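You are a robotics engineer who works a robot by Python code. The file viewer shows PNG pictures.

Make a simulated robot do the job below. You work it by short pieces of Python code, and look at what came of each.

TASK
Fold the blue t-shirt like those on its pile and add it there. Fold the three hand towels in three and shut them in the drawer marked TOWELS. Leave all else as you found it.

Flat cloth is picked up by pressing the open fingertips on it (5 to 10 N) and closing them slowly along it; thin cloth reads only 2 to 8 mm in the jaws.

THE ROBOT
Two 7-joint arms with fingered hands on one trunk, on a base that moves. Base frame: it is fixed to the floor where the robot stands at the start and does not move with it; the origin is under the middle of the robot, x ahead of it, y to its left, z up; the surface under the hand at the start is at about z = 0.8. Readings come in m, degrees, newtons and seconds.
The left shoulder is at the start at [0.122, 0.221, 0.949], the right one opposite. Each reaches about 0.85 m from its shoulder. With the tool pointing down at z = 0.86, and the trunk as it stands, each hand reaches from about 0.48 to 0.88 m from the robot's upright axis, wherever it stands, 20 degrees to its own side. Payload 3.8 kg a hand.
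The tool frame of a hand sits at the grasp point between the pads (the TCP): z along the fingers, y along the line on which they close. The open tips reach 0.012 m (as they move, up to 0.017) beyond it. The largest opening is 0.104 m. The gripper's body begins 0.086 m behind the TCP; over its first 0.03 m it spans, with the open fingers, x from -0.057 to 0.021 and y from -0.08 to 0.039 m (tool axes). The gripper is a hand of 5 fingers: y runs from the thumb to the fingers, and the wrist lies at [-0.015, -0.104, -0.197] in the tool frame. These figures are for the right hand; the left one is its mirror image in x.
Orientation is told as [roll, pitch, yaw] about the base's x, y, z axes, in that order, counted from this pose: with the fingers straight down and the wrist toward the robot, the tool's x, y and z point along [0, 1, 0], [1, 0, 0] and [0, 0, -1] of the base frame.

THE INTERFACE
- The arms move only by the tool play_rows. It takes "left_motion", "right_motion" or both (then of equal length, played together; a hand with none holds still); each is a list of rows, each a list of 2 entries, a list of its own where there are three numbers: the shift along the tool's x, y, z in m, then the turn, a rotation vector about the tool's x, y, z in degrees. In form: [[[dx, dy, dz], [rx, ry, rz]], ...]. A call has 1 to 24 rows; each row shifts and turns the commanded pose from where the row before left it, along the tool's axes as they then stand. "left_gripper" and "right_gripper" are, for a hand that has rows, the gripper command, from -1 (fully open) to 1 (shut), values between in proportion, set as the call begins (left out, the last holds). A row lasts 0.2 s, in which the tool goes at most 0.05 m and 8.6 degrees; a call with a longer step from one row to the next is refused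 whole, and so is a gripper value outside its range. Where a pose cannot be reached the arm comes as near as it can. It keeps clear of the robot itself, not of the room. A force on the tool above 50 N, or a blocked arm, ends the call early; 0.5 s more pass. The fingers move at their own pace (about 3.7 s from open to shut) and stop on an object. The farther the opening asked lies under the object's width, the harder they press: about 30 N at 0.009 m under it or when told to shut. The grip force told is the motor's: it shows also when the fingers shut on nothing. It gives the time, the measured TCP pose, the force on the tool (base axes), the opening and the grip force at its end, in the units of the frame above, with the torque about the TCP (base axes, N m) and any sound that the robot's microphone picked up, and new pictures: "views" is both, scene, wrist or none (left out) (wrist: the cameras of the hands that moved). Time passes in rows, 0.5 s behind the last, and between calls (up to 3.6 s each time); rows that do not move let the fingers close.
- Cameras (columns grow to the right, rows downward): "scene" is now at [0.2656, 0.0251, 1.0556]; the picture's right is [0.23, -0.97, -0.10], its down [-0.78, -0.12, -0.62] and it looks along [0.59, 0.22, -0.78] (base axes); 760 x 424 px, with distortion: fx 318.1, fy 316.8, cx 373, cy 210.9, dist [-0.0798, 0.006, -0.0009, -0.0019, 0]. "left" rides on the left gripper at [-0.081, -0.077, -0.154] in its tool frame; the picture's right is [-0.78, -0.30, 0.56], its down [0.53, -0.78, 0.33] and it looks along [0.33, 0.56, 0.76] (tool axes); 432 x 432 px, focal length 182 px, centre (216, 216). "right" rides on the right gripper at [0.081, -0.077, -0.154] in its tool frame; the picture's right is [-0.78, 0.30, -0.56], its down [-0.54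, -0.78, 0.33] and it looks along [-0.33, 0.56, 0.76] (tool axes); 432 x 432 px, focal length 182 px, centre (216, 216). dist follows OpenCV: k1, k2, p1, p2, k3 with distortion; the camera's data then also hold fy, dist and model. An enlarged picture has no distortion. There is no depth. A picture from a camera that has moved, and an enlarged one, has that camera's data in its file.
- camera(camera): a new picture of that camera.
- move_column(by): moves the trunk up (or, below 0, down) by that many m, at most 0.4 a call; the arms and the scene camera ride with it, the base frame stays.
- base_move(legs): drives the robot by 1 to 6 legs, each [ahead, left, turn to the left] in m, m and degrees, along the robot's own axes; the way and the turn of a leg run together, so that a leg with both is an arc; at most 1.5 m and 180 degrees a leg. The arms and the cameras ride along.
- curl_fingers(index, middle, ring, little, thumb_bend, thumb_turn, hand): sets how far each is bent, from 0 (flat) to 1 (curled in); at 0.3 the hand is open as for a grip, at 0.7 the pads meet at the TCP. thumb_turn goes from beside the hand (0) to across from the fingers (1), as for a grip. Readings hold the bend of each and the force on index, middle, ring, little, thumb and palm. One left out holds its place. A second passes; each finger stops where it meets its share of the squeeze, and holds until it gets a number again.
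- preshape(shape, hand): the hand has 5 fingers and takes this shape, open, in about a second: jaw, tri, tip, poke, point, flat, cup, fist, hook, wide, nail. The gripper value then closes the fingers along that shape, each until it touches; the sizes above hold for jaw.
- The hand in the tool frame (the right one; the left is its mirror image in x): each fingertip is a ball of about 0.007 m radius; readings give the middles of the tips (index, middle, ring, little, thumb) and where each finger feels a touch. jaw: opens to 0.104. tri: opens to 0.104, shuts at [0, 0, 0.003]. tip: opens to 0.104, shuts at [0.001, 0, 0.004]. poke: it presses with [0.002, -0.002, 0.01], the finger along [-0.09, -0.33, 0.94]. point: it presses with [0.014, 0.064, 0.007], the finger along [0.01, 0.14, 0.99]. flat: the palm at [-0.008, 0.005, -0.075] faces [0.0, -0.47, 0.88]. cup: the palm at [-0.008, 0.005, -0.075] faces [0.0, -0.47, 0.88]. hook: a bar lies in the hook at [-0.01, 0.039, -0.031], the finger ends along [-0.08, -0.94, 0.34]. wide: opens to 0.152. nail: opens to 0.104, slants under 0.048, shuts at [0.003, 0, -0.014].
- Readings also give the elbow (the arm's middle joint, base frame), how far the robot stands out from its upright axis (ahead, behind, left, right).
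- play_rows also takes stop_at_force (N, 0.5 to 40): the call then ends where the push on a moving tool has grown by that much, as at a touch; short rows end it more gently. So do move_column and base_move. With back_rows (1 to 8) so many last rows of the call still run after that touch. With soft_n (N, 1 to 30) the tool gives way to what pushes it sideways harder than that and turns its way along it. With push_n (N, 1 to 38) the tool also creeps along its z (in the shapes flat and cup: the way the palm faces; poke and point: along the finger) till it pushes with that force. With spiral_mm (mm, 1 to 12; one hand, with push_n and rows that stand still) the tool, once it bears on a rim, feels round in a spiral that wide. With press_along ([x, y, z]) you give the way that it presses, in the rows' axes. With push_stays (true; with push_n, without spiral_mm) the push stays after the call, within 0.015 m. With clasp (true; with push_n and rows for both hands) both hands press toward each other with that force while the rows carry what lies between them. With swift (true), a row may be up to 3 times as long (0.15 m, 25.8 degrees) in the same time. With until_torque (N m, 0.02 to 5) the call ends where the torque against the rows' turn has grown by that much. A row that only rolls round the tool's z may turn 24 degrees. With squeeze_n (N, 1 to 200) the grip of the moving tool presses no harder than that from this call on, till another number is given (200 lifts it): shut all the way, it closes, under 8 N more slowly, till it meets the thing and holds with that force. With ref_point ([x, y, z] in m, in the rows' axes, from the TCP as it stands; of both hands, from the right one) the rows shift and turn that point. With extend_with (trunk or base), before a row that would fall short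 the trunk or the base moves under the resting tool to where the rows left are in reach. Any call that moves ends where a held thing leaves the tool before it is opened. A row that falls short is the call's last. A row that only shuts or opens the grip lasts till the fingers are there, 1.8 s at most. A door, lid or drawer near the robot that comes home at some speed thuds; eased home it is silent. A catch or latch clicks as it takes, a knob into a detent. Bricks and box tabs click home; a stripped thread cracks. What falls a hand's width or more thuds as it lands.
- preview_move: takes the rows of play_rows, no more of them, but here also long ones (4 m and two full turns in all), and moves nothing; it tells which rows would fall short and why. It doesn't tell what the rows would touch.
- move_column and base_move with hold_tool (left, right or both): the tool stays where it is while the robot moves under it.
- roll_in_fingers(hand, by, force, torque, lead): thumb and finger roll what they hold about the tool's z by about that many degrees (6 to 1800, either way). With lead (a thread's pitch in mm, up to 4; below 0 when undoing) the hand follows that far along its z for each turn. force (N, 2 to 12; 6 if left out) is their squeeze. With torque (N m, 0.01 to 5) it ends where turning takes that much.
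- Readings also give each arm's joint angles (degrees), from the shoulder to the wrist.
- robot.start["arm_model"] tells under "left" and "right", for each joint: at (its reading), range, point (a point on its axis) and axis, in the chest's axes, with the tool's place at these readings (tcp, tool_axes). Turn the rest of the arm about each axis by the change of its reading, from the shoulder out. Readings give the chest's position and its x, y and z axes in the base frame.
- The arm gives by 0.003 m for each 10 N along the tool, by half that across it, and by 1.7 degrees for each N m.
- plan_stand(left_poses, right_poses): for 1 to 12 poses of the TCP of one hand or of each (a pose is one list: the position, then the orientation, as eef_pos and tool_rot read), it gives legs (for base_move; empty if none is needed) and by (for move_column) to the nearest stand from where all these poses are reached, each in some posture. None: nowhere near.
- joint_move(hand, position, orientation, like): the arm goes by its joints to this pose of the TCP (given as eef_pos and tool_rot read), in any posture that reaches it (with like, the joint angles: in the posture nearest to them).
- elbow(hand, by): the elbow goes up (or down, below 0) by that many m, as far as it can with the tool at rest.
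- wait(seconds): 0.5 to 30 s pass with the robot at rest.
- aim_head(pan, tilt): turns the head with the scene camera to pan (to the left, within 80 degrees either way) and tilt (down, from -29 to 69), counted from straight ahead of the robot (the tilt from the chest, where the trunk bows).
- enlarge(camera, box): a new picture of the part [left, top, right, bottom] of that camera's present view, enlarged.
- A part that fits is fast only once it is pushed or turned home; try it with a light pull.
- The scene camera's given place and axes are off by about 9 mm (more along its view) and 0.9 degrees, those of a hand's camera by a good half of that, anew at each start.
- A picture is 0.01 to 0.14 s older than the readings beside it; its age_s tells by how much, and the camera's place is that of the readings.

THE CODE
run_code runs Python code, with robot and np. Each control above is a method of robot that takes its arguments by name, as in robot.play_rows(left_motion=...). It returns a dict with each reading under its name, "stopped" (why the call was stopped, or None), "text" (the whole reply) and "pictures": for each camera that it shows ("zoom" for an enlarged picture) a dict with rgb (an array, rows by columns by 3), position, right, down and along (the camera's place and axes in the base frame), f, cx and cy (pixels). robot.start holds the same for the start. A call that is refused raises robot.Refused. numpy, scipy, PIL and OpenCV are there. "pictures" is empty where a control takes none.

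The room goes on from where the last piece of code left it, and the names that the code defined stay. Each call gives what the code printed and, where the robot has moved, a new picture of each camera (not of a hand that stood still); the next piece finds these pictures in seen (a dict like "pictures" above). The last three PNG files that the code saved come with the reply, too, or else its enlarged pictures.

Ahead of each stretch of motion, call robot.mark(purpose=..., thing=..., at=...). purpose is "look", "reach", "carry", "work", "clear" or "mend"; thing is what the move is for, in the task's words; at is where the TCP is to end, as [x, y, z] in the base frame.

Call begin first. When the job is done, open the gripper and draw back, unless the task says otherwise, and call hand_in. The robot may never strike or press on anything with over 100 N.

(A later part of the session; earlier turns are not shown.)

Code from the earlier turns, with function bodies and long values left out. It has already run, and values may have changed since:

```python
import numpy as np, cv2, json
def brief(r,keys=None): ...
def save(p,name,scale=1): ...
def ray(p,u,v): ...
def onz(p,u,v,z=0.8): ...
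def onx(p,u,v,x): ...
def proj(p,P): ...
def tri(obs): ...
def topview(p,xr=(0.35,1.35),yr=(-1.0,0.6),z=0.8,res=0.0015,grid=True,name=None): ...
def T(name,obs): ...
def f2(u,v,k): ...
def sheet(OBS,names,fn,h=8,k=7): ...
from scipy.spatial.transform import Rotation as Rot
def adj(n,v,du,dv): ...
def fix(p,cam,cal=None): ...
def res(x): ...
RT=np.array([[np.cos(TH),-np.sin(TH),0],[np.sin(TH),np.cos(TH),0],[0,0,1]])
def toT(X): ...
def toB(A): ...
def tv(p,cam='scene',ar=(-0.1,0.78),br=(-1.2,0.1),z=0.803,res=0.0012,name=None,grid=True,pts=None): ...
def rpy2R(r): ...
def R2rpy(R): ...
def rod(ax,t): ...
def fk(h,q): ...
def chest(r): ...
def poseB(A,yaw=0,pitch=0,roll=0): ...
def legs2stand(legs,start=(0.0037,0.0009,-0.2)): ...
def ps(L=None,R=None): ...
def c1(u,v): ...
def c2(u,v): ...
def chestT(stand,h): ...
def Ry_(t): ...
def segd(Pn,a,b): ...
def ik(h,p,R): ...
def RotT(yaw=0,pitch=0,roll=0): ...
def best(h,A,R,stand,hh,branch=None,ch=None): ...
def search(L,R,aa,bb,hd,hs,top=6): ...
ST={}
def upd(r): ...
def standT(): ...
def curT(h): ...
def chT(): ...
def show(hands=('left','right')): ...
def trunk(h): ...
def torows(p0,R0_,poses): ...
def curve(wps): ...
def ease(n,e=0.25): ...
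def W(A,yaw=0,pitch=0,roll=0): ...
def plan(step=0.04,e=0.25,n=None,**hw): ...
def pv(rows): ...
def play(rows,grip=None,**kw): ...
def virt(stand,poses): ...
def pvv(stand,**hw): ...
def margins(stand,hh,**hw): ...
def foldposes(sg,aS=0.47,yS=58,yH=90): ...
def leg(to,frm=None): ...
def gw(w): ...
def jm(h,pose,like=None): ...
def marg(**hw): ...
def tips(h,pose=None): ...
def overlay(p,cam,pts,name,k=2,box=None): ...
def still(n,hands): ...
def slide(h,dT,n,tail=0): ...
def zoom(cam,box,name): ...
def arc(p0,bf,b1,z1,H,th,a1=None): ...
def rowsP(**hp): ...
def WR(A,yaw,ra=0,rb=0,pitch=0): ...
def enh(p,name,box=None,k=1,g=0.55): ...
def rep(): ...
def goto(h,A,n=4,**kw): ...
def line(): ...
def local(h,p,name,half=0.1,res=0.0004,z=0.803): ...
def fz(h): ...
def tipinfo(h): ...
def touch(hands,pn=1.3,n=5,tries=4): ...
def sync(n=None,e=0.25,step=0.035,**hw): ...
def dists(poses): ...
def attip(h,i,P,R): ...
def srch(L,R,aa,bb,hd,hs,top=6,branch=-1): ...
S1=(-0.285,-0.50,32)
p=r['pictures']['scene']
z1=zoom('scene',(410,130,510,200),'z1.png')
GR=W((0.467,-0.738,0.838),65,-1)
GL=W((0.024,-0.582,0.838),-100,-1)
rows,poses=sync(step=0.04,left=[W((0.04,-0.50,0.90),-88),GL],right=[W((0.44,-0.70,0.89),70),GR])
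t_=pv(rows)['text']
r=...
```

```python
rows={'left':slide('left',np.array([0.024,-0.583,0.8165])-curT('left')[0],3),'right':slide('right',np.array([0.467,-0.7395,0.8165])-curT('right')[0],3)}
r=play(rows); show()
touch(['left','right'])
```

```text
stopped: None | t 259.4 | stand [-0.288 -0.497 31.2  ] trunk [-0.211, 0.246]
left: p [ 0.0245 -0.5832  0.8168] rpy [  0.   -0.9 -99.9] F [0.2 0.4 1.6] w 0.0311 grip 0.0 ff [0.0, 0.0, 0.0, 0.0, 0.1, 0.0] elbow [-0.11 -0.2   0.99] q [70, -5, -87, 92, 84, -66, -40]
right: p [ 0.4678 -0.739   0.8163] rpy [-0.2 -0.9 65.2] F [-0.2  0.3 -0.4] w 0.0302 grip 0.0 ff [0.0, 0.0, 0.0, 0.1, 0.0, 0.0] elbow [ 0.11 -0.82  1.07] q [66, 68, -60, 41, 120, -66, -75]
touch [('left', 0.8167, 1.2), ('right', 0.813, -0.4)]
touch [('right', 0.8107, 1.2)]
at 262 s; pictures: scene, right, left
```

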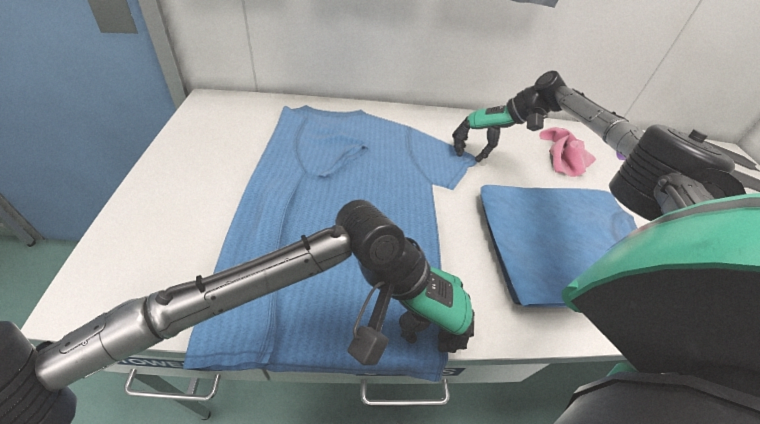

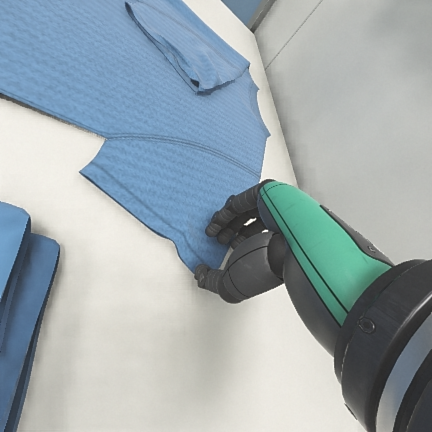

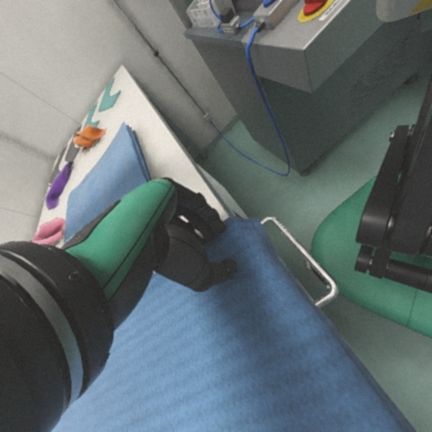

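```python
r=play(still(9,['left','right']),grip={'left':1,'right':1},push_n=1.3,squeeze_n=16); show(); tipinfo('left'); tipinfo('right')
zl=zoom('left',(170,190,270,290),'zl.png'); zr=zoom('right',(160,195,260,295),'zr.png')
```

```text
stopped: None | t 266.6 | stand [-0.288 -0.497 31.2  ] trunk [-0.211, 0.246]
left: p [ 0.0245 -0.5829  0.8175] rpy [   0.    -0.8 -100. ] F [0.9 0.1 1.4] w 0.0 grip 15.6 ff [0.0, 0.0, 0.0, 0.0, 0.1, 0.0] elbow [-0.11 -0.2   0.99] q [70, -5, -87, 92, 84, -66, -40]
right: p [ 0.4672 -0.7393  0.8118] rpy [-0.2 -0.9 65.2] F [-0.5  0.3  1.1] w 0.0 grip 16.5 ff [0.0, 0.1, 0.0, 0.1, 0.0, 0.0] elbow [ 0.11 -0.82  1.07] q [65, 68, -60, 40, 120, -66, -76]
   tips [[-0.0056, 0.0049, 0.0047], [0.0113, 0.0009, 0.0052], [-0.0007, -0.0077, 0.0038]] z [0.8129 0.8123 0.8136]
   tips [[0.0022, 0.0024, 0.0036], [-0.0114, 0.0018, 0.0039], [-0.0017, -0.01, 0.0045]] z [0.8082 0.808  0.8071]
at 267 s; pictures: scene, right, left, zl.png, zr.png
```

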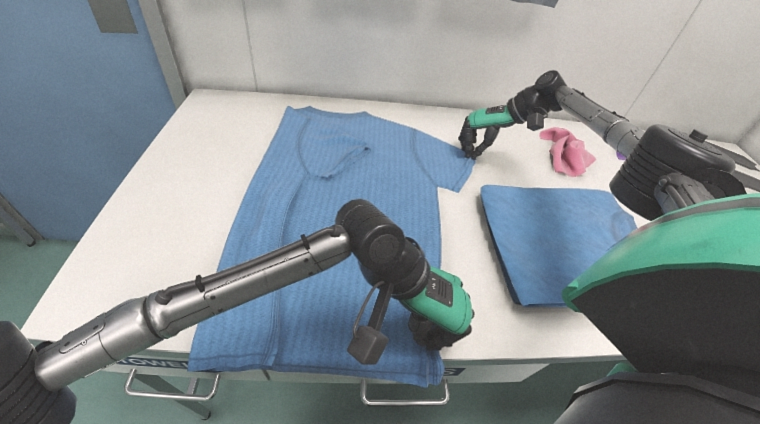

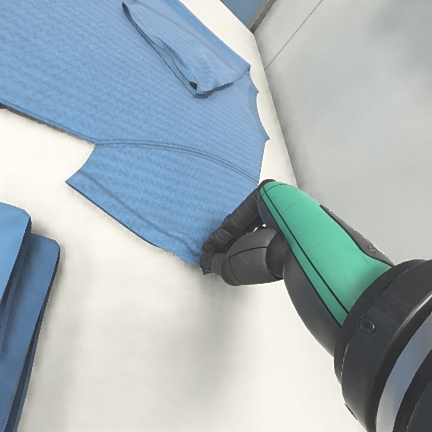

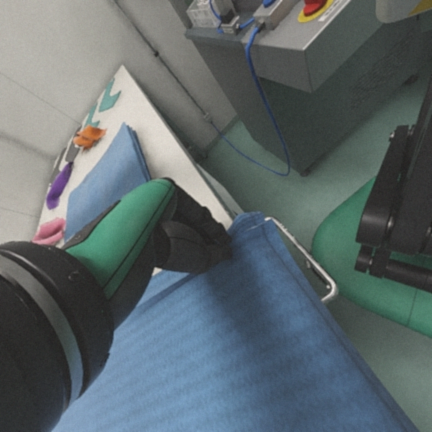

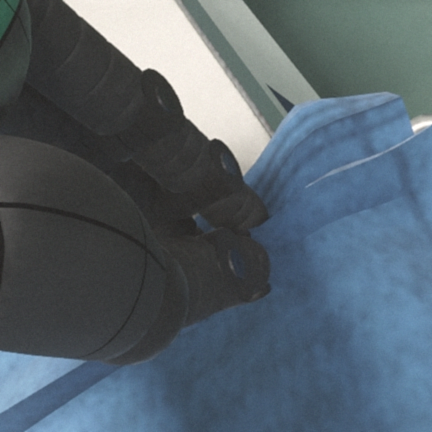

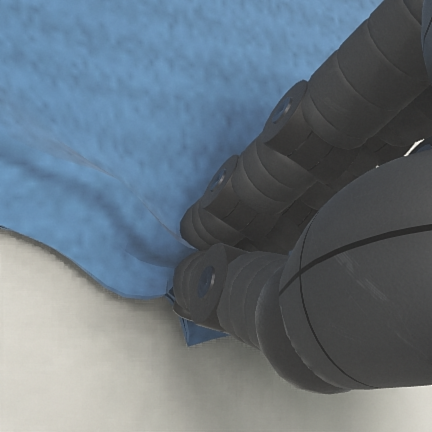

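```python
p=seen['scene']; tv(p,ar=(-0.1,0.72),br=(-0.95,0.0),name='top0.png')
robot.mark(purpose='work',thing='blue t-shirt',at=list(toB([0.47,-0.33,0.835])))
rows={'left':slide('left',(0,0.006,0.022),4),'right':slide('right',(0,0.008,0.028),4)}
r=play(rows,stop_at_force=4); show(); tipinfo('left'); tipinfo('right')
```

```text
stopped: None | t 268.9 | stand [-0.288 -0.497 31.2  ] trunk [-0.211, 0.246]
left: p [ 0.0241 -0.5771  0.839 ] rpy [   0.    -0.8 -100. ] F [ 0.4 -0.2 -0.2] w 0.0 grip 16.0 ff [0.1, 0.0, 0.0, 0.1, 0.0, 0.0] elbow [-0.1  -0.19  1.01] q [74, -4, -87, 94, 88, -65, -38]
right: p [ 0.4679 -0.7312  0.8391] rpy [-0.2 -0.8 65.2] F [-0.3  0.1 -0.4] w 0.0 grip 15.8 ff [0.1, 0.0, 0.0, 0.1, 0.0, 0.0] elbow [ 0.11 -0.83  1.08] q [67, 70, -60, 45, 118, -67, -71]
   tips [[-0.0056, 0.0049, 0.0047], [0.0113, 0.0009, 0.0052], [-0.0007, -0.0077, 0.0038]] z [0.8344 0.8338 0.8351]
   tips [[0.0022, 0.0024, 0.0036], [-0.0114, 0.0018, 0.0039], [-0.0017, -0.01, 0.0045]] z [0.8355 0.8353 0.8345]
at 269 s; pictures: scene, right, left, top0.png
```

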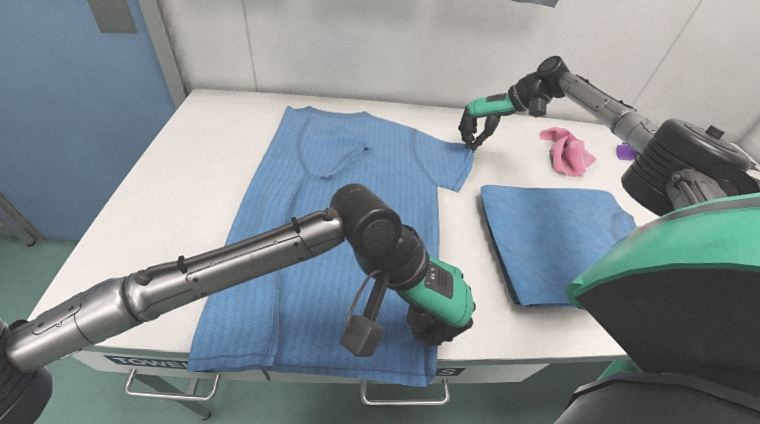

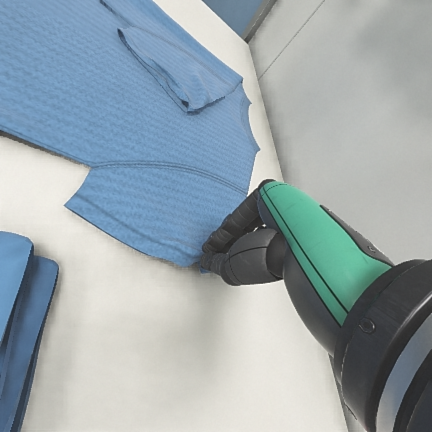

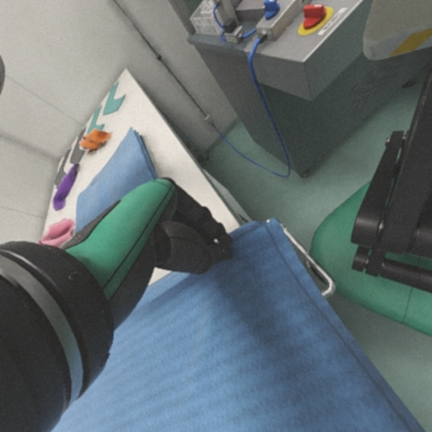

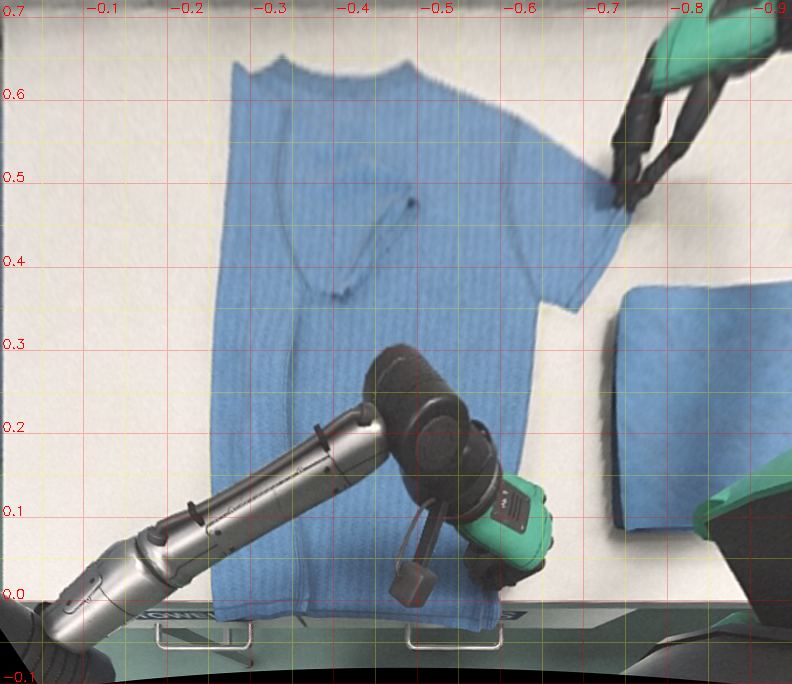

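```python
def arcR(th):
    t=th/180; c=np.cos(np.radians(th)); s=np.sin(np.radians(th))
    return WR((0.467+0.016*min(1,t*2),-0.541-0.197*c,0.815+0.16*s+0.02*t),65,-22*t,-25*t,pitch=-1)
def arcL(th):
    t=th/180; c=np.cos(np.radians(th)); s=np.sin(np.radians(th))
    return WR((0.024,-0.527-0.056*c,0.82+0.052*s+0.012*t),-100+10*t,-38*t,0,pitch=-1)
ths=[30,60,90,120,145]
Lw=[arcL(t) for t in ths]; Rw=[arcR(t) for t in ths]
marg(left=Lw+[arcL(180)],right=Rw+[arcR(180)])
rows,poses=sync(step=0.03,left=Lw,right=Rw); dists(poses)
t_=pv(rows)['text']; print(len(rows['left']),t_[:200])
if t_.startswith('every'):
    r=play(rows); show()
    p=robot.camera(camera='scene')['pictures']['scene']; tv(p,ar=(-0.1,0.72),br=(-0.95,0.0),name='top.png')
```

```text
left [(23, 0.45), (27, 0.44), (31, 0.42), (39, 0.42), (46, 0.43), (46, 0.45)]
right [(49, 0.57), (53, 0.55), (55, 0.54), (56, 0.54), (59, 0.56), (43, 0.58)]
[0.47, 0.471, 0.471, 0.471, 0.471, 0.47, 0.471, 0.472, 0.471, 0.471, 0.471, 0.472, 0.473, 0.474, 0.474]
15 every row is in reach
left fingertips at the last pose, as now bent (base frame): [[0.496, -0.275, 0.857], [0.512, -0.269, 0.856], [0.529, -0.263, 0.858], [0.542, -0.257, 0.871], [0.499, -0.264, 0.852
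stopped: None | t 272.4 | stand [-0.288 -0.497 31.2  ] trunk [-0.211, 0.246]
left: p [ 0.0244 -0.4804  0.8592] rpy [  0.8 -31.7 -92.2] F [ 2.9 -0.6 -0.8] w 0.0 grip 16.3 ff [0.1, 0.0, 0.0, 0.1, 0.0, 0.0] elbow [-0.22 -0.1   0.94] q [54, 23, -70, 104, 109, -59, -66]
right: p [ 0.4845 -0.3796  0.9249] rpy [-25.5   5.4  60.8] F [-0.2  0.2 -0.6] w 0.0 grip 15.9 ff [0.0, 0.0, 0.0, 0.1, 0.0, 0.1] elbow [ 0.17 -0.67  1.09] q [88, 39, -72, 64, 59, -61, -12]
at 273 s; pictures: scene, right, left, top.png
```

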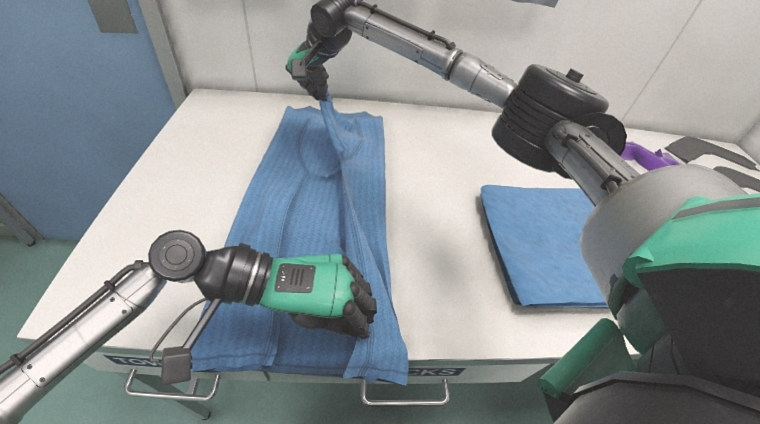

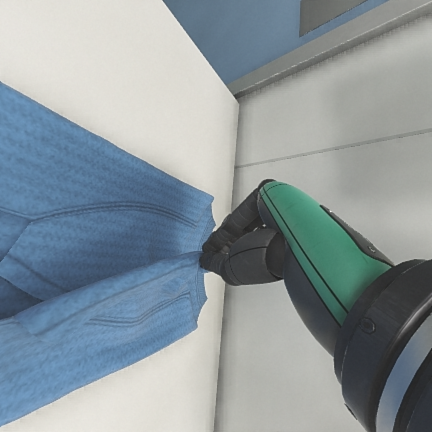

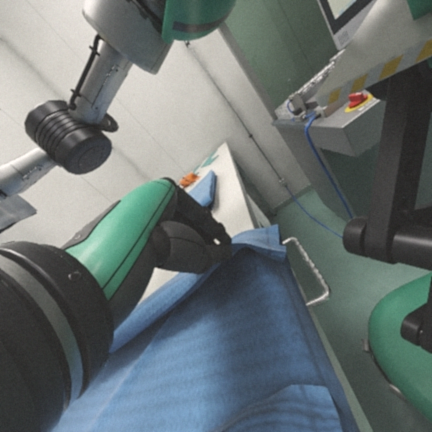

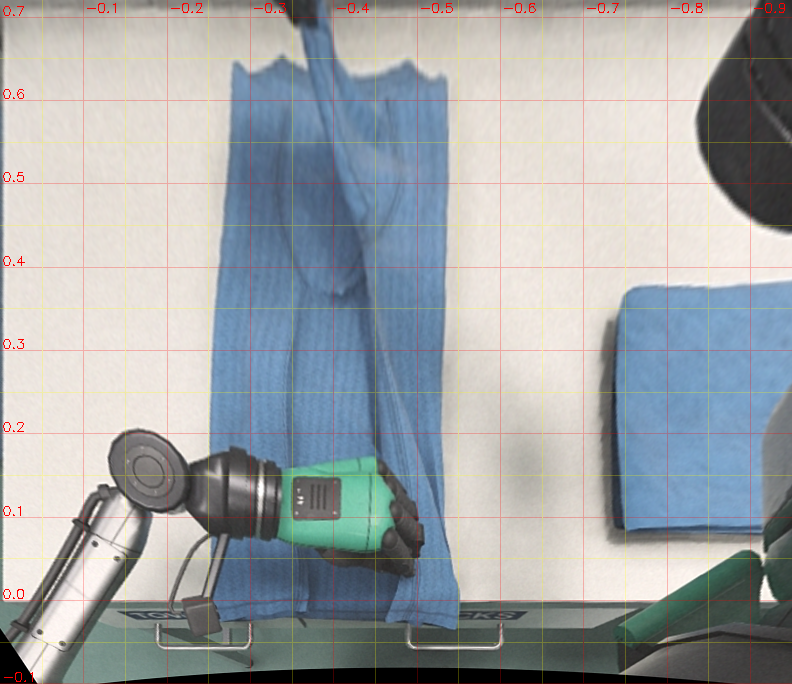

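```python
z1=zoom('scene',(265,80,425,210),'z1.png'); z2=zoom('right',(0,180,240,420),'z2.png')
```

```text
at 273 s; pictures: z1.png, z2.png
```

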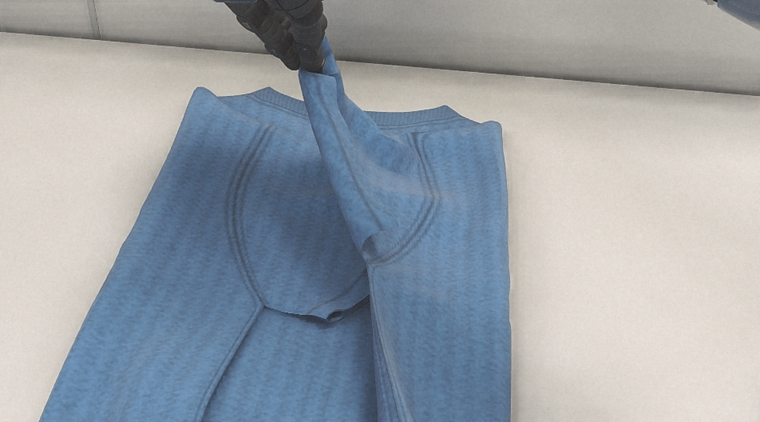

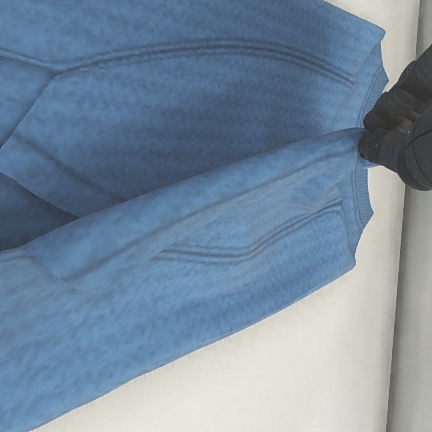

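```python
Lw=[WR((0.024,-0.469,0.845),-91,-35,0,-1),WR((0.024,-0.464,0.831),-90,-38,0,-1)]
Rw=[WR((0.484,-0.355,0.88),52,-28,-22,-1),WR((0.482,-0.345,0.842),45,-32,-22,-1)]
marg(left=Lw,right=Rw); print(np.round(tips('right',Rw[-1]),3)); print(np.round(tips('left',Lw[-1]),3))
rows,poses=sync(step=0.02,left=Lw,right=Rw); dists(poses)
t_=pv(rows)['text']; print(len(rows['left']),t_[:100])
if t_.startswith('every'):
    r=play(rows); show()
    p=robot.camera(camera='scene')['pictures']['scene']; tv(p,ar=(-0.1,0.72),br=(-0.95,0.0),name='top.png')
    z1=zoom('scene',(265,80,425,210),'z1.png')
```

```text
left [(48, 0.44), (45, 0.45)]
right [(46, 0.57), (29, 0.59)]
[[ 0.484 -0.344  0.838]
 [ 0.491 -0.353  0.846]
 [ 0.496 -0.362  0.859]
 [ 0.501 -0.363  0.878]
 [ 0.476 -0.354  0.84 ]]
[[ 0.018 -0.471  0.83 ]
 [ 0.035 -0.468  0.828]
 [ 0.052 -0.464  0.83 ]
 [ 0.068 -0.458  0.841]
 [ 0.023 -0.46   0.823]]
[0.476, 0.475, 0.475, 0.474, 0.473]
5 every row is in reach
left fingertips at the last pose, as now bent (base frame): [[0.493, -0.259, 0
stopped: None | t 274.6 | stand [-0.288 -0.497 31.2  ] trunk [-0.211, 0.246]
left: p [ 0.024  -0.465   0.8312] rpy [  0.3 -38.9 -90.1] F [ 3.7 -0.8 -1. ] w 0.0 grip 15.6 ff [0.0, 0.1, 0.1, 0.0, 0.1, 0.0] elbow [-0.25 -0.1   0.92] q [48, 25, -67, 100, 116, -60, -78]
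right: p [ 0.4814 -0.3449  0.841 ] rpy [-37.8   3.9  37.3] F [-0.4  1.1 -1.5] w 0.0 grip 15.9 ff [0.0, 0.1, 0.1, 0.0, 0.0, 0.0] elbow [ 0.15 -0.58  1.06] q [84, 20, -82, 48, 31, -65, 21]
at 275 s; pictures: scene, right, left, top.png, z1.png
```

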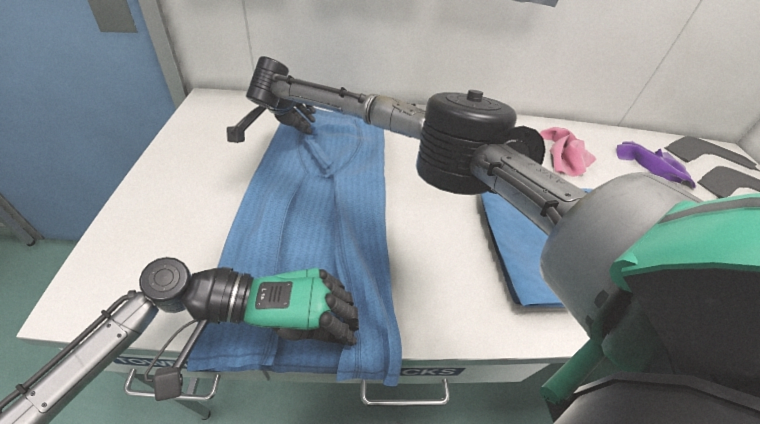

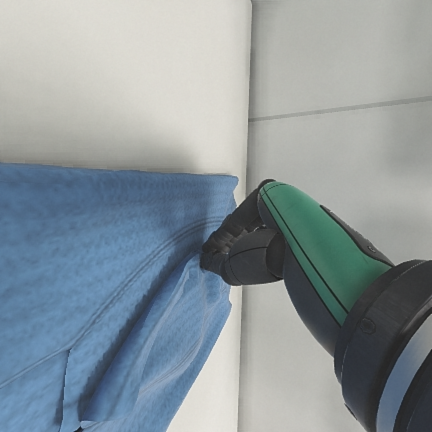

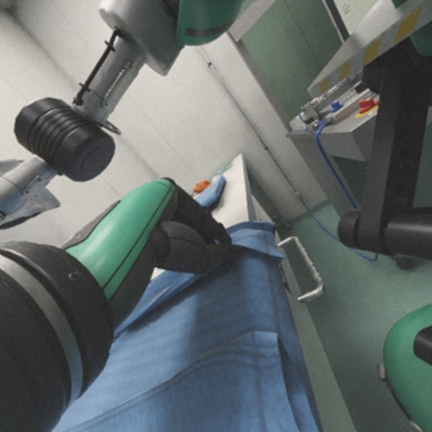

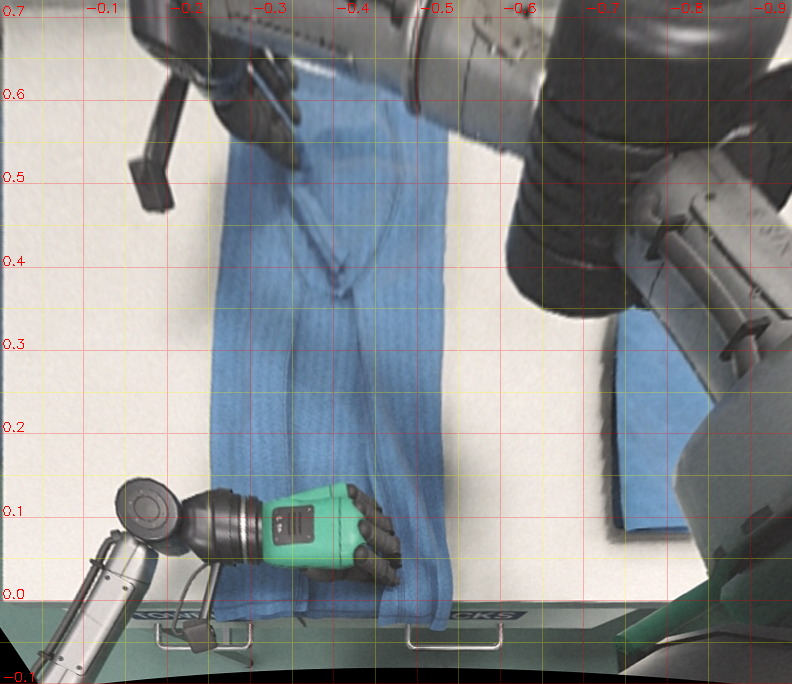

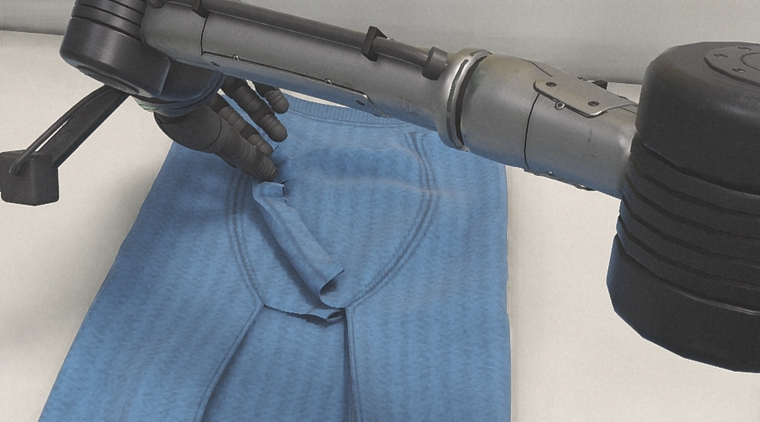

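```python
for hh in(0,0.05,0.1,0.15,0.2): print(hh,np.round(trunk(hh)[0],3),round(trunk(hh)[1],1))
for hh in(0.05,0.1,0.15):
  print('h',hh)
  for sa in(-0.55,-0.62):
    print(' stand',sa,end=' ');margins((sa,-0.395,0),hh,left=[WR((-0.02,-0.285,0.80),-12,0,-35),WR((-0.02,-0.285,0.80),-12,0,-50),WR((-0.13,-0.285,0.90),-12,0,-30),WR((-0.08,-0.285,1.0),-12,0,-20)])
  for sa in(-0.27,-0.32):
    print(' stand',sa,end=' ');margins((sa,-0.395,0),hh,left=[WR((0.17,-0.285,1.05),-12,0,-15),WR((0.47,-0.285,0.84),-12,0,0),WR((0.47,-0.285,0.84),-12,0,10),WR((0.5,-0.285,0.84),-12,0,0)])
print({k:v for k,v in ST.items() if 'stand' in k or 'out' in k})
```

```text
0 [0.082 0.    0.965] 23.4
0.05 [0.055 0.    1.024] 17.9
0.1 [0.031 0.    1.081] 13.1
0.15 [0.012 0.    1.137] 9.1
0.2 [-0.005  0.     1.191] 5.8
h 0.05
 stand -0.55 left [(8, 0.28), (11, 0.28), (-124, 0.16), (6, 0.27)]
 stand -0.62 left [(28, 0.34), (29, 0.34), (-117, 0.23), (24, 0.33)]
 stand -0.27 left [(3, 0.3), (50, 0.55), (30, 0.59), (36, 0.58)]
 stand -0.32 left [(22, 0.33), (16, 0.6), (-124, 0.64), (-123, 0.63)]
h 0.1
 stand -0.55 left [(23, 0.32), (28, 0.34), (-121, 0.19), (4, 0.26)]
 stand -0.62 left [(43, 0.38), (46, 0.39), (1, 0.25), (24, 0.33)]
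 stand -0.27 left [(8, 0.28), (43, 0.58), (8, 0.61), (13, 0.61)]
 stand -0.32 left [(21, 0.32), (-123, 0.63), (-126, 0.66), (-126, 0.66)]
h 0.15
 stand -0.55 left [(39, 0.37), (46, 0.39), (-117, 0.23), (6, 0.27)]
 stand -0.62 left [(59, 0.43), (62, 0.44), (11, 0.29), (28, 0.34)]
 stand -0.27 left [(5, 0.27), (18, 0.6), (-124, 0.64), (-123, 0.63)]
 stand -0.32 left [(20, 0.31), (-125, 0.65), (-128, 0.68), (-128, 0.68)]
{'stands out': [0.78, 0.38, 0.39, 0.37], "left joints allow a turn about the tool's z of": [130.0, -40.0], "right joints allow a turn about the tool's z of": [40.0, -30.0], 'right hand out of reach, approached as far as the arm can': 'row 2 (row 2: the arm is stretched; short by 0.004 m and 2.0 degrees)'}
at 275 s; pictures: none, as the robot has not moved
```

```python
pL,RL=curT('left'); pR,RR=curT('right')
robot.mark(purpose='work',thing='blue t-shirt',at=list(toB(pL+[0,0.014,0])))
r=play({'left':slide('left',(0,0.014,-0.001),3),'right':slide('right',(0,0.003,-0.004),3)})
pL,RL=curT('left'); pR,RR=curT('right')
S2=(-0.57,-0.395,0)
wl=virt(S2,[WR((-0.09,-0.275,0.985),-12,0,-25)])[0]; wr=virt(S2,[WR((-0.09,-0.515,0.985),12,0,-25)])[0]
robot.mark(purpose='clear',thing='blue t-shirt',at=list(toB(wl[0])))
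oL=np.array([0,1.,0]); oR=np.array([-0.45,0.89,0])
fl=[(pL+oL*0.0055*i+np.array([0,0,0.0012*i]),RL) for i in range(1,7)]
fr_=[(pR+oR*0.005*i+np.array([0,0,0.001*i]),RR) for i in range(1,7)]
cl,Ll=curve([fl[-1],(pL+oL*0.07+[0,0,0.035],RL),WR((0.04,-0.27,0.94),-50,-15,-10),wl])
cr,Lr=curve([fr_[-1],(pR+oR*0.05+[0,0,0.04],RR),WR((0.36,-0.33,0.95),43,-10,-22),wr])
n=int(np.ceil(max(Ll,Lr)/0.036))
PL=fl+[cl(t) for t in ease(n)]; PR=fr_+[cr(t) for t in ease(n)]
rows=rowsP(left=PL,right=PR)
print(len(PL),max(np.linalg.norm(r_[0]) for h in rows for r_ in rows[h]),max(np.linalg.norm(r_[1]) for h in rows for r_ in rows[h]))
marg(left=PL[::3]+[wl],right=PR[::3]+[wr])
t_=pv(rows)['text']; print(t_[:300])
```

```text
26 0.024819496368782345 7.5955983964398746
left [(45, 0.45), (46, 0.45), (46, 0.45), (47, 0.42), (37, 0.37), (23, 0.32), (11, 0.29), (3, 0.26), (3, 0.26), (3, 0.26)]
right [(26, 0.59), (24, 0.6), (21, 0.6), (29, 0.59), (46, 0.52), (47, 0.44), (39, 0.37), (17, 0.31), (5, 0.27), (3, 0.26)]
every row is in reach
left fingertips at the last pose, as now bent (base frame): [[0.485, 0.067, 0.982], [0.473, 0.08, 0.982], [0.462, 0.093, 0.986], [0.452, 0.103, 1.0], [0.472, 0.066, 0.978]]
right fingertips at the last pose, as now bent (base frame): [[0.637, -0.108, 0.982], [0.647, -0.117, 0.9
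at 276 s; pictures: scene, right, left
```

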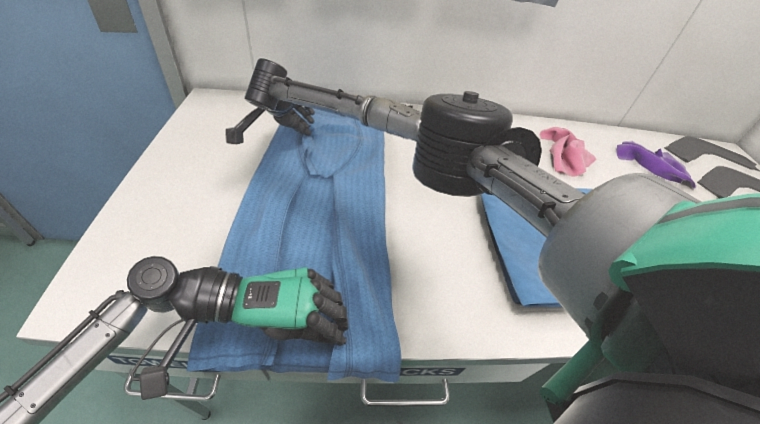

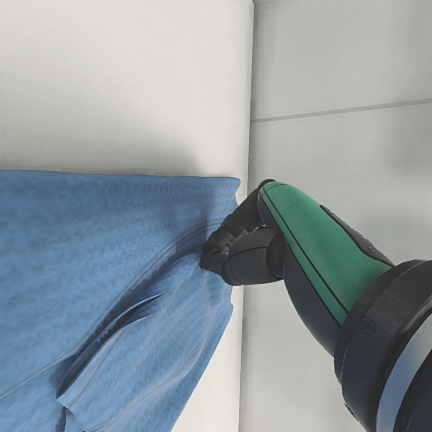

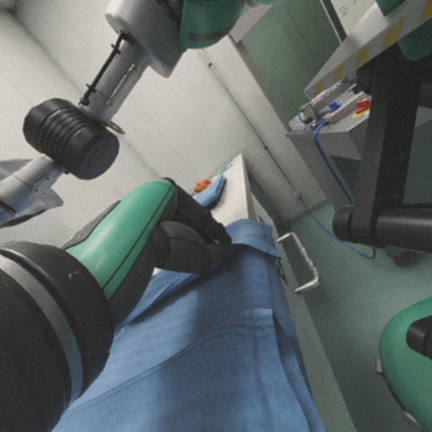

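```python
wl=virt(S2,[WR((-0.035,-0.275,0.975),-10,0,-20)])[0]; wr=virt(S2,[WR((-0.035,-0.515,0.975),10,0,-20)])[0]
robot.mark(purpose='clear',thing='blue t-shirt',at=list(toB(wl[0])))
cl,Ll=curve([fl[-1],(pL+oL*0.07+[0,0,0.035],RL),WR((0.07,-0.26,0.93),-50,-15,-8),wl])
cr,Lr=curve([fr_[-1],(pR+oR*0.05+[0,0,0.04],RR),WR((0.37,-0.32,0.94),43,-10,-20),wr])
n=18
PL=fl+[cl(t) for t in ease(n,0.15)]; PR=fr_+[cr(t) for t in ease(n,0.15)]
rows=rowsP(left=PL,right=PR)
mx=max(np.linalg.norm(r_[1]) for h in rows for r_ in rows[h]); print(len(PL),mx)
marg(left=PL[::3]+[wl],right=PR[::3]+[wr])
t_=pv(rows)['text']; print(t_[:30])
if t_.startswith('every') and mx<8.55:
    r=play(rows,grip={'left':gw(0.036),'right':gw(0.036)}); show()
    p=robot.camera(camera='scene')['pictures']['scene']; tv(p,ar=(-0.1,0.72),br=(-0.95,0.0),name='top.png')
```

```text
24 7.830979823751304
left [(45, 0.45), (46, 0.45), (45, 0.45), (49, 0.41), (44, 0.39), (34, 0.36), (26, 0.33), (23, 0.32), (23, 0.32)]
right [(26, 0.59), (24, 0.6), (21, 0.6), (38, 0.58), (47, 0.52), (49, 0.46), (50, 0.4), (30, 0.34), (23, 0.32)]
every row is in reach
left fin
stopped: None | t 282.2 | stand [-0.288 -0.497 31.2  ] trunk [-0.211, 0.246]
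left: p [ 0.1066 -0.1167  0.9746] rpy [  3.3 -19.7  20.8] F [-0.3  0.7  0.2] w 0.0354 grip 0.0 ff [0.0, 0.0, 0.0, 0.0, 0.1, 0.0] elbow [-0.32  0.    1.05] q [70, 54, -61, 128, 30, -75, 58]
right: p [ 0.2312 -0.3236  0.9747] rpy [ -3.6 -19.5  42. ] F [ 0.   0.  -0.1] w 0.0369 grip 0.2 ff [0.0, 0.0, 0.0, 0.0, 0.0, 0.0] elbow [ 0.14 -0.76  1.07] q [77, 56, -68, 129, 32, -74, 61]
at 282 s; pictures: scene, right, left, top.png
```

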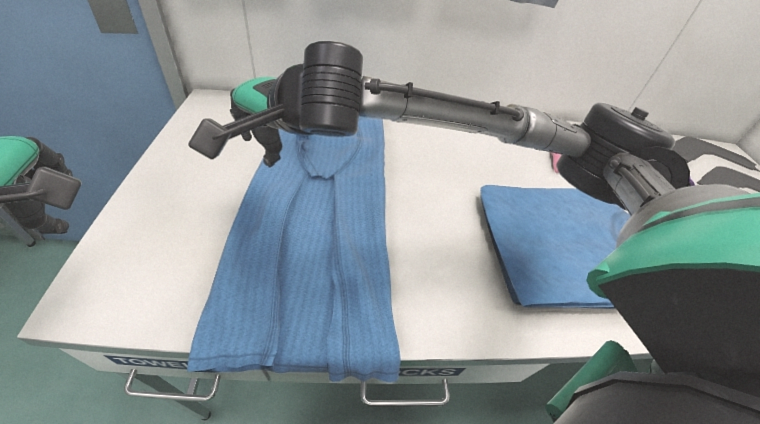

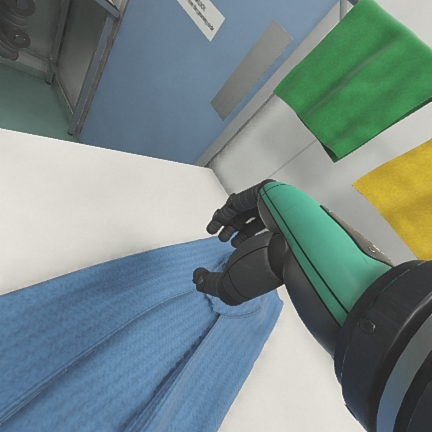

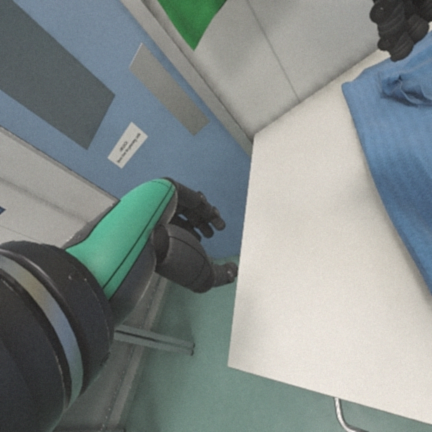

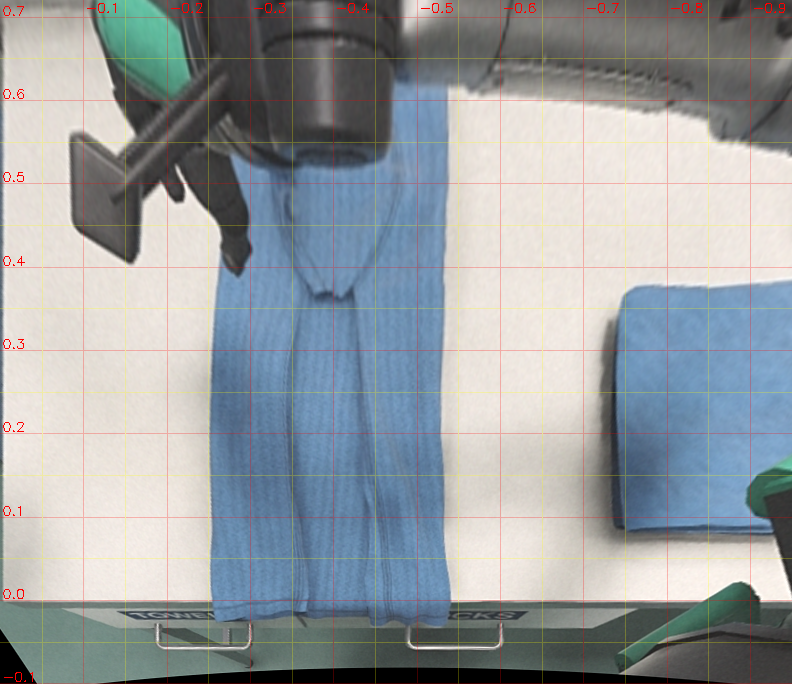

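```python
hA=zoom('scene',(180,320,300,390),'hA.png'); hB=zoom('scene',(300,325,420,395),'hB.png')
robot.mark(purpose='reach',thing='blue t-shirt',at=list(toB([-0.02,-0.285,0.80])))
print(leg(S2))
r=upd(robot.base_move(legs=[leg(S2)])); print(r['stopped'])
r=upd(robot.aim_head(pan=0,tilt=25))
show()
```

```text
[-0.2468, 0.1764, -31.2]
None
stopped: None | t 286.2 | stand [-0.572 -0.397 -0.2  ] trunk [-0.211, 0.245]
left: p [-0.037  -0.275   0.9747] rpy [  3.4 -19.7 -10.5] F [-0.1  0.5  0. ] w 0.0354 grip 0.1 ff [0.0, 0.1, 0.0, 0.1, 0.0, 0.0] elbow [-0.34  0.05  1.05] q [70, 54, -61, 128, 30, -75, 58]
right: p [-0.0371 -0.5161  0.9749] rpy [ -3.8 -19.5  10.9] F [-0.2 -0.1  0.1] w 0.0369 grip 0.0 ff [0.0, 0.0, 0.0, 0.0, 0.1, 0.0] elbow [-0.34 -0.84  1.07] q [77, 56, -68, 129, 32, -74, 61]
at 286 s; pictures: scene, right, left, hA.png, hB.png
```

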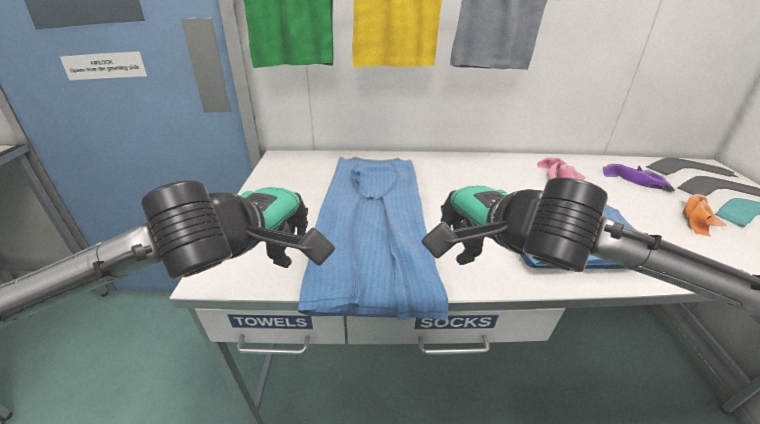

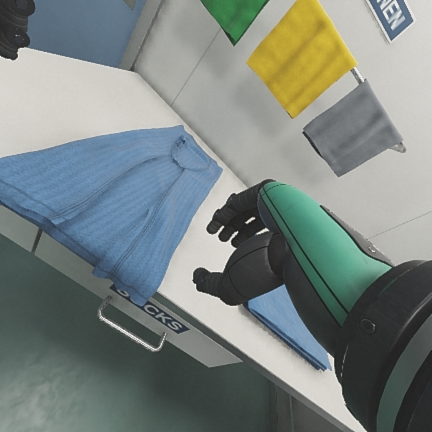

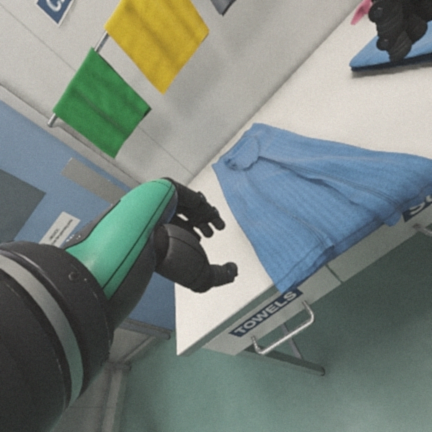

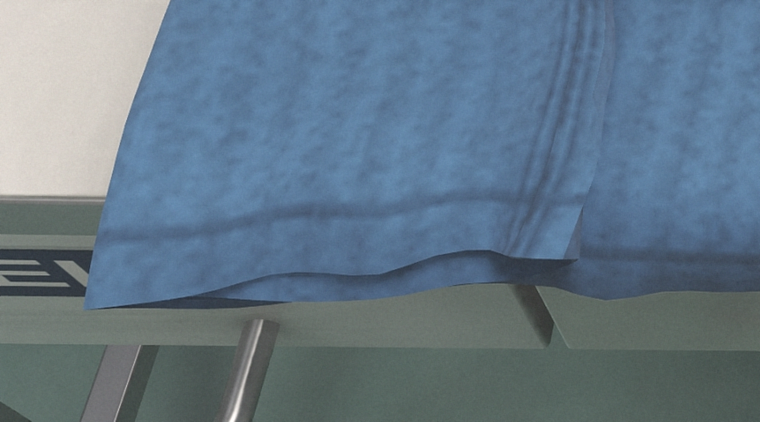

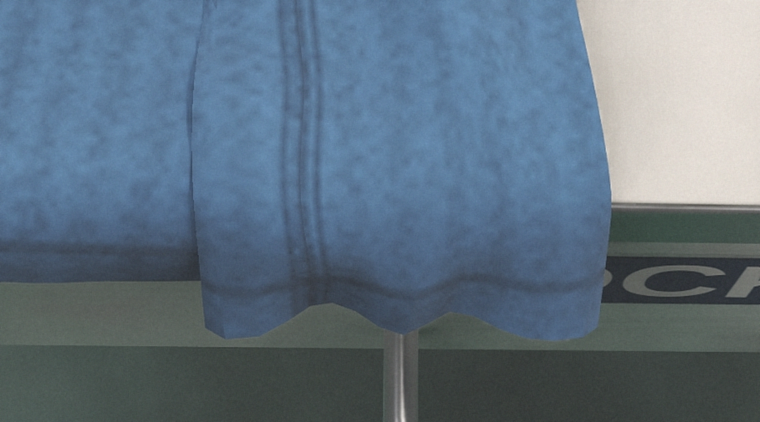

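```python
hC=zoom('scene',(285,270,465,340),'hC.png'); hL=zoom('left',(255,205,375,325),'hL.png'); hR=zoom('right',(50,205,170,325),'hR.png')
```

```text
at 286 s; pictures: hC.png, hL.png, hR.png
```

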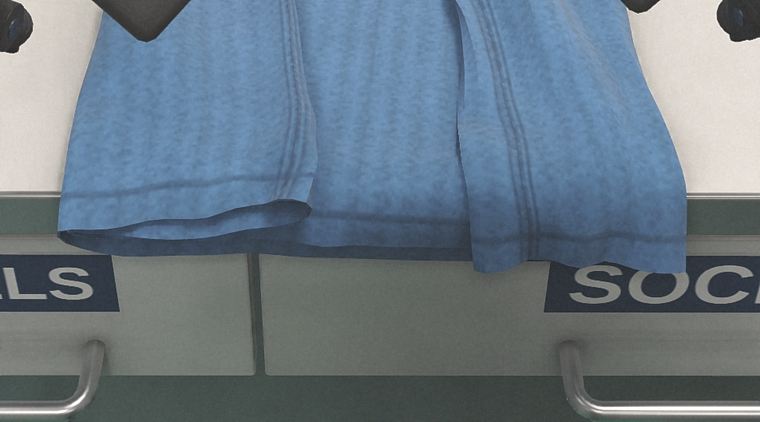

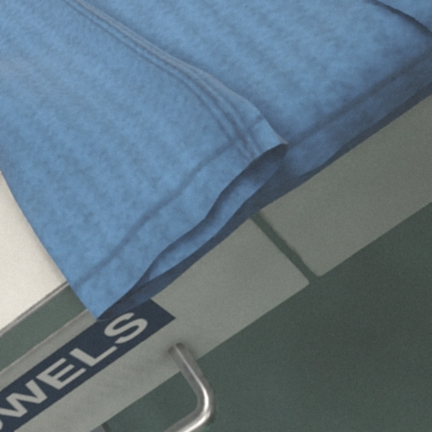

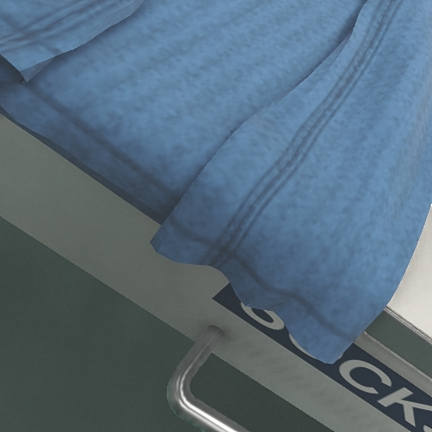

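```python
A_=fix(hA,'scene');B_=fix(hB,'scene');C_=fix(hC,'scene');L_=fix(hL,'left');R_=fix(hR,'right')
def T3(*o):
    X,e=tri(list(o)); return np.round(toT(X),4),e
print('left corner',T3((A_,85,308),(C_,57,233),(L_,96,319)))
print('left flap tip',T3((A_,578,259),(C_,311,205),(L_,287,145),(R_,24,80)))
print('right corner',T3((B_,592,335),(C_,684,271),(R_,333,362)))
print('right flap tip',T3((B_,208,330),(C_,475,270),(R_,152,244)))
print('handle base L',T3((A_,264,321),(C_,95,345),(L_,177,348)))
print('handle base R',T3((C_,569,345),(R_,217,332)))
def ona(p,u,v,a):
    o,d=ray(p,u,v); o=toT(o); d=RT.T@d; return np.round(o+d*(a-o[0])/d[0],4)
for a in(-0.01,-0.02,-0.03): print(a,'bottom layer L',ona(C_,115,254,a),ona(A_,250,307,a),' mid',ona(C_,440,261,a),ona(B_,150,281,a))
print('table edge',ona(C_,30,194,0),ona(C_,30,235,0),ona(C_,720,194,0),ona(C_,720,235,0))
```

```text
left corner (array([-0.0251, -0.2584,  0.8022]), [0.0008, 0.0008, 0.0016])
left flap tip (array([-0.0158, -0.3686,  0.8067]), [0.0026, 0.0021, 0.0029, 0.0047])
right corner (array([-0.0243, -0.539 ,  0.7726]), [0.0012, 0.0014, 0.0026])
right flap tip (array([-0.0252, -0.4439,  0.774 ]), [0.0021, 0.0014, 0.0034])
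handle base L (array([ 0.003 , -0.2576,  0.6785]), [0.001, 0.0005, 0.0015])
handle base R (array([-0.0137, -0.4947,  0.7034]), [0.0006, 0.0006])
-0.01 bottom layer L [-0.01   -0.2786  0.7672] [-0.01   -0.2752  0.742 ]  mid [-0.01   -0.4297  0.7626] [-0.01   -0.4294  0.7641]
-0.02 bottom layer L [-0.02   -0.2814  0.7803] [-0.02   -0.2891  0.7817]  mid [-0.02   -0.4286  0.7758] [-0.02   -0.4314  0.8021]
-0.03 bottom layer L [-0.03   -0.2842  0.7933] [-0.03   -0.303   0.8213]  mid [-0.03   -0.4275  0.789 ] [-0.03   -0.4334  0.8401]
table edge [ 0.     -0.2412  0.7968] [ 0.     -0.2374  0.7679] [ 0.     -0.5575  0.7981] [ 0.     -0.5622  0.7691]
at 286 s; pictures: none, as the robot has not moved
```

```python
def thumbpose(h,P,R,w):
    return (np.array(P,float)-R@np.array([0,-(w/2+0.0075),0.0025]),R)
RLh=WR((0,0,0),-8,0,0)[1]
def Rh(yaw,tilt): return Rot.from_euler('z',yaw,degrees=True).as_matrix()@Rot.from_euler('y',-tilt,degrees=True).as_matrix()@RotT(0,0)
for hh in(0.15,0.07):
  for tl in(55,65,72):
    for yw in(8,15):
        print(hh,tl,yw,end=' '); margins(standT(),hh,left=[thumbpose('left',(-0.06,-0.283,0.755),Rh(-yw,tl),0.068),thumbpose('left',(-0.01,-0.283,0.755),Rh(-yw,tl),0.068),((-0.018,-0.283,0.812),Rh(-yw,tl)),((-0.02,-0.283,0.92),Rh(-yw,40)),((-0.02,-0.283,1.04),Rh(-yw,20))])
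```

```text
0.15 55 8 left [(54, 0.41), (56, 0.45), (54, 0.41), (25, 0.33), (32, 0.35)]
0.15 55 15 left [(55, 0.42), (53, 0.45), (54, 0.41), (26, 0.33), (33, 0.35)]
0.15 65 8 left [(50, 0.44), (52, 0.47), (53, 0.44), (25, 0.33), (32, 0.35)]
0.15 65 15 left [(55, 0.44), (57, 0.47), (59, 0.44), (26, 0.33), (33, 0.35)]
0.15 72 8 left [(46, 0.46), (49, 0.49), (48, 0.46), (25, 0.33), (32, 0.35)]
0.15 72 15 left [(50, 0.46), (53, 0.49), (53, 0.46), (26, 0.33), (33, 0.35)]
0.07 55 8 left [(23, 0.32), (36, 0.36), (24, 0.33), (7, 0.27), (31, 0.35)]
0.07 55 15 left [(24, 0.33), (37, 0.36), (24, 0.33), (8, 0.28), (32, 0.35)]
0.07 65 8 left [(30, 0.34), (42, 0.38), (32, 0.35), (7, 0.27), (31, 0.35)]
0.07 65 15 left [(30, 0.35), (42, 0.38), (32, 0.35), (8, 0.28), (32, 0.35)]
0.07 72 8 left [(36, 0.36), (38, 0.4), (39, 0.37), (7, 0.27), (31, 0.35)]
0.07 72 15 left [(36, 0.36), (44, 0.4), (39, 0.37), (8, 0.28), (32, 0.35)]
at 286 s; pictures: none, as the robot has not moved
```

```python
TL=70; wOp=0.066
PLpre=thumbpose('left',(-0.05,-0.283,0.762),Rh(-8,TL),wOp); PRpre=thumbpose('right',(-0.052,-0.516,0.750),Rh(8,TL),wOp)
print(PLpre[0],PRpre[0])
robot.mark(purpose='reach',thing='blue t-shirt',at=list(toB([-0.018,-0.283,0.81])))
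rows,poses=sync(step=0.035,left=[((-0.058,-0.28,0.86),Rh(-9,52)),PLpre],right=[((-0.06,-0.516,0.852),Rh(9,52)),PRpre])
t_=pv(rows)['text']; print(len(rows['left']),t_[:30])
if t_.startswith('every'):
    r=play(rows,grip={'left':gw(wOp),'right':gw(wOp)}); show()
    print(np.round(tips('left'),3)); print(np.round(tips('right'),3))
    zl=zoom('left',(150,150,330,330),'zl.png'); zr=zoom('right',(100,150,280,330),'zr.png')
```

```text
[-0.0386 -0.2846  0.8009] [-0.0406 -0.5144  0.7889]
8 every row is in reach
left fin
stopped: None | t 289.0 | stand [-0.572 -0.397 -0.2  ] trunk [-0.211, 0.245]
left: p [-0.0386 -0.2848  0.8013] rpy [ -0.4 -70.1  -7.9] F [1.6 1.5 0.2] w 0.0665 grip 0.1 ff [0.0, 0.0, 0.0, 0.0, 0.1, 0.1] elbow [-0.41  0.01  0.93] q [35, 44, -77, 98, -86, -66, 128]
right: p [-0.0412 -0.5154  0.7888] rpy [  0.  -69.9   8.1] F [-0.9 -1.   0. ] w 0.0655 grip 0.0 ff [0.0, 0.0, 0.0, 0.0, 0.1, 0.1] elbow [-0.39 -0.8   0.94] q [40, 45, -86, 97, -83, -71, 130]
[[-0.023 -0.293  0.837]
 [-0.019 -0.277  0.838]
 [-0.021 -0.26   0.839]
 [-0.029 -0.243  0.846]
 [-0.05  -0.283  0.762]]
[[-0.025 -0.506  0.825]
 [-0.022 -0.524  0.825]
 [-0.022 -0.539  0.827]
 [-0.032 -0.557  0.833]
 [-0.052 -0.517  0.75 ]]
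at 289 s; pictures: scene, right, left, zl.png, zr.png
```

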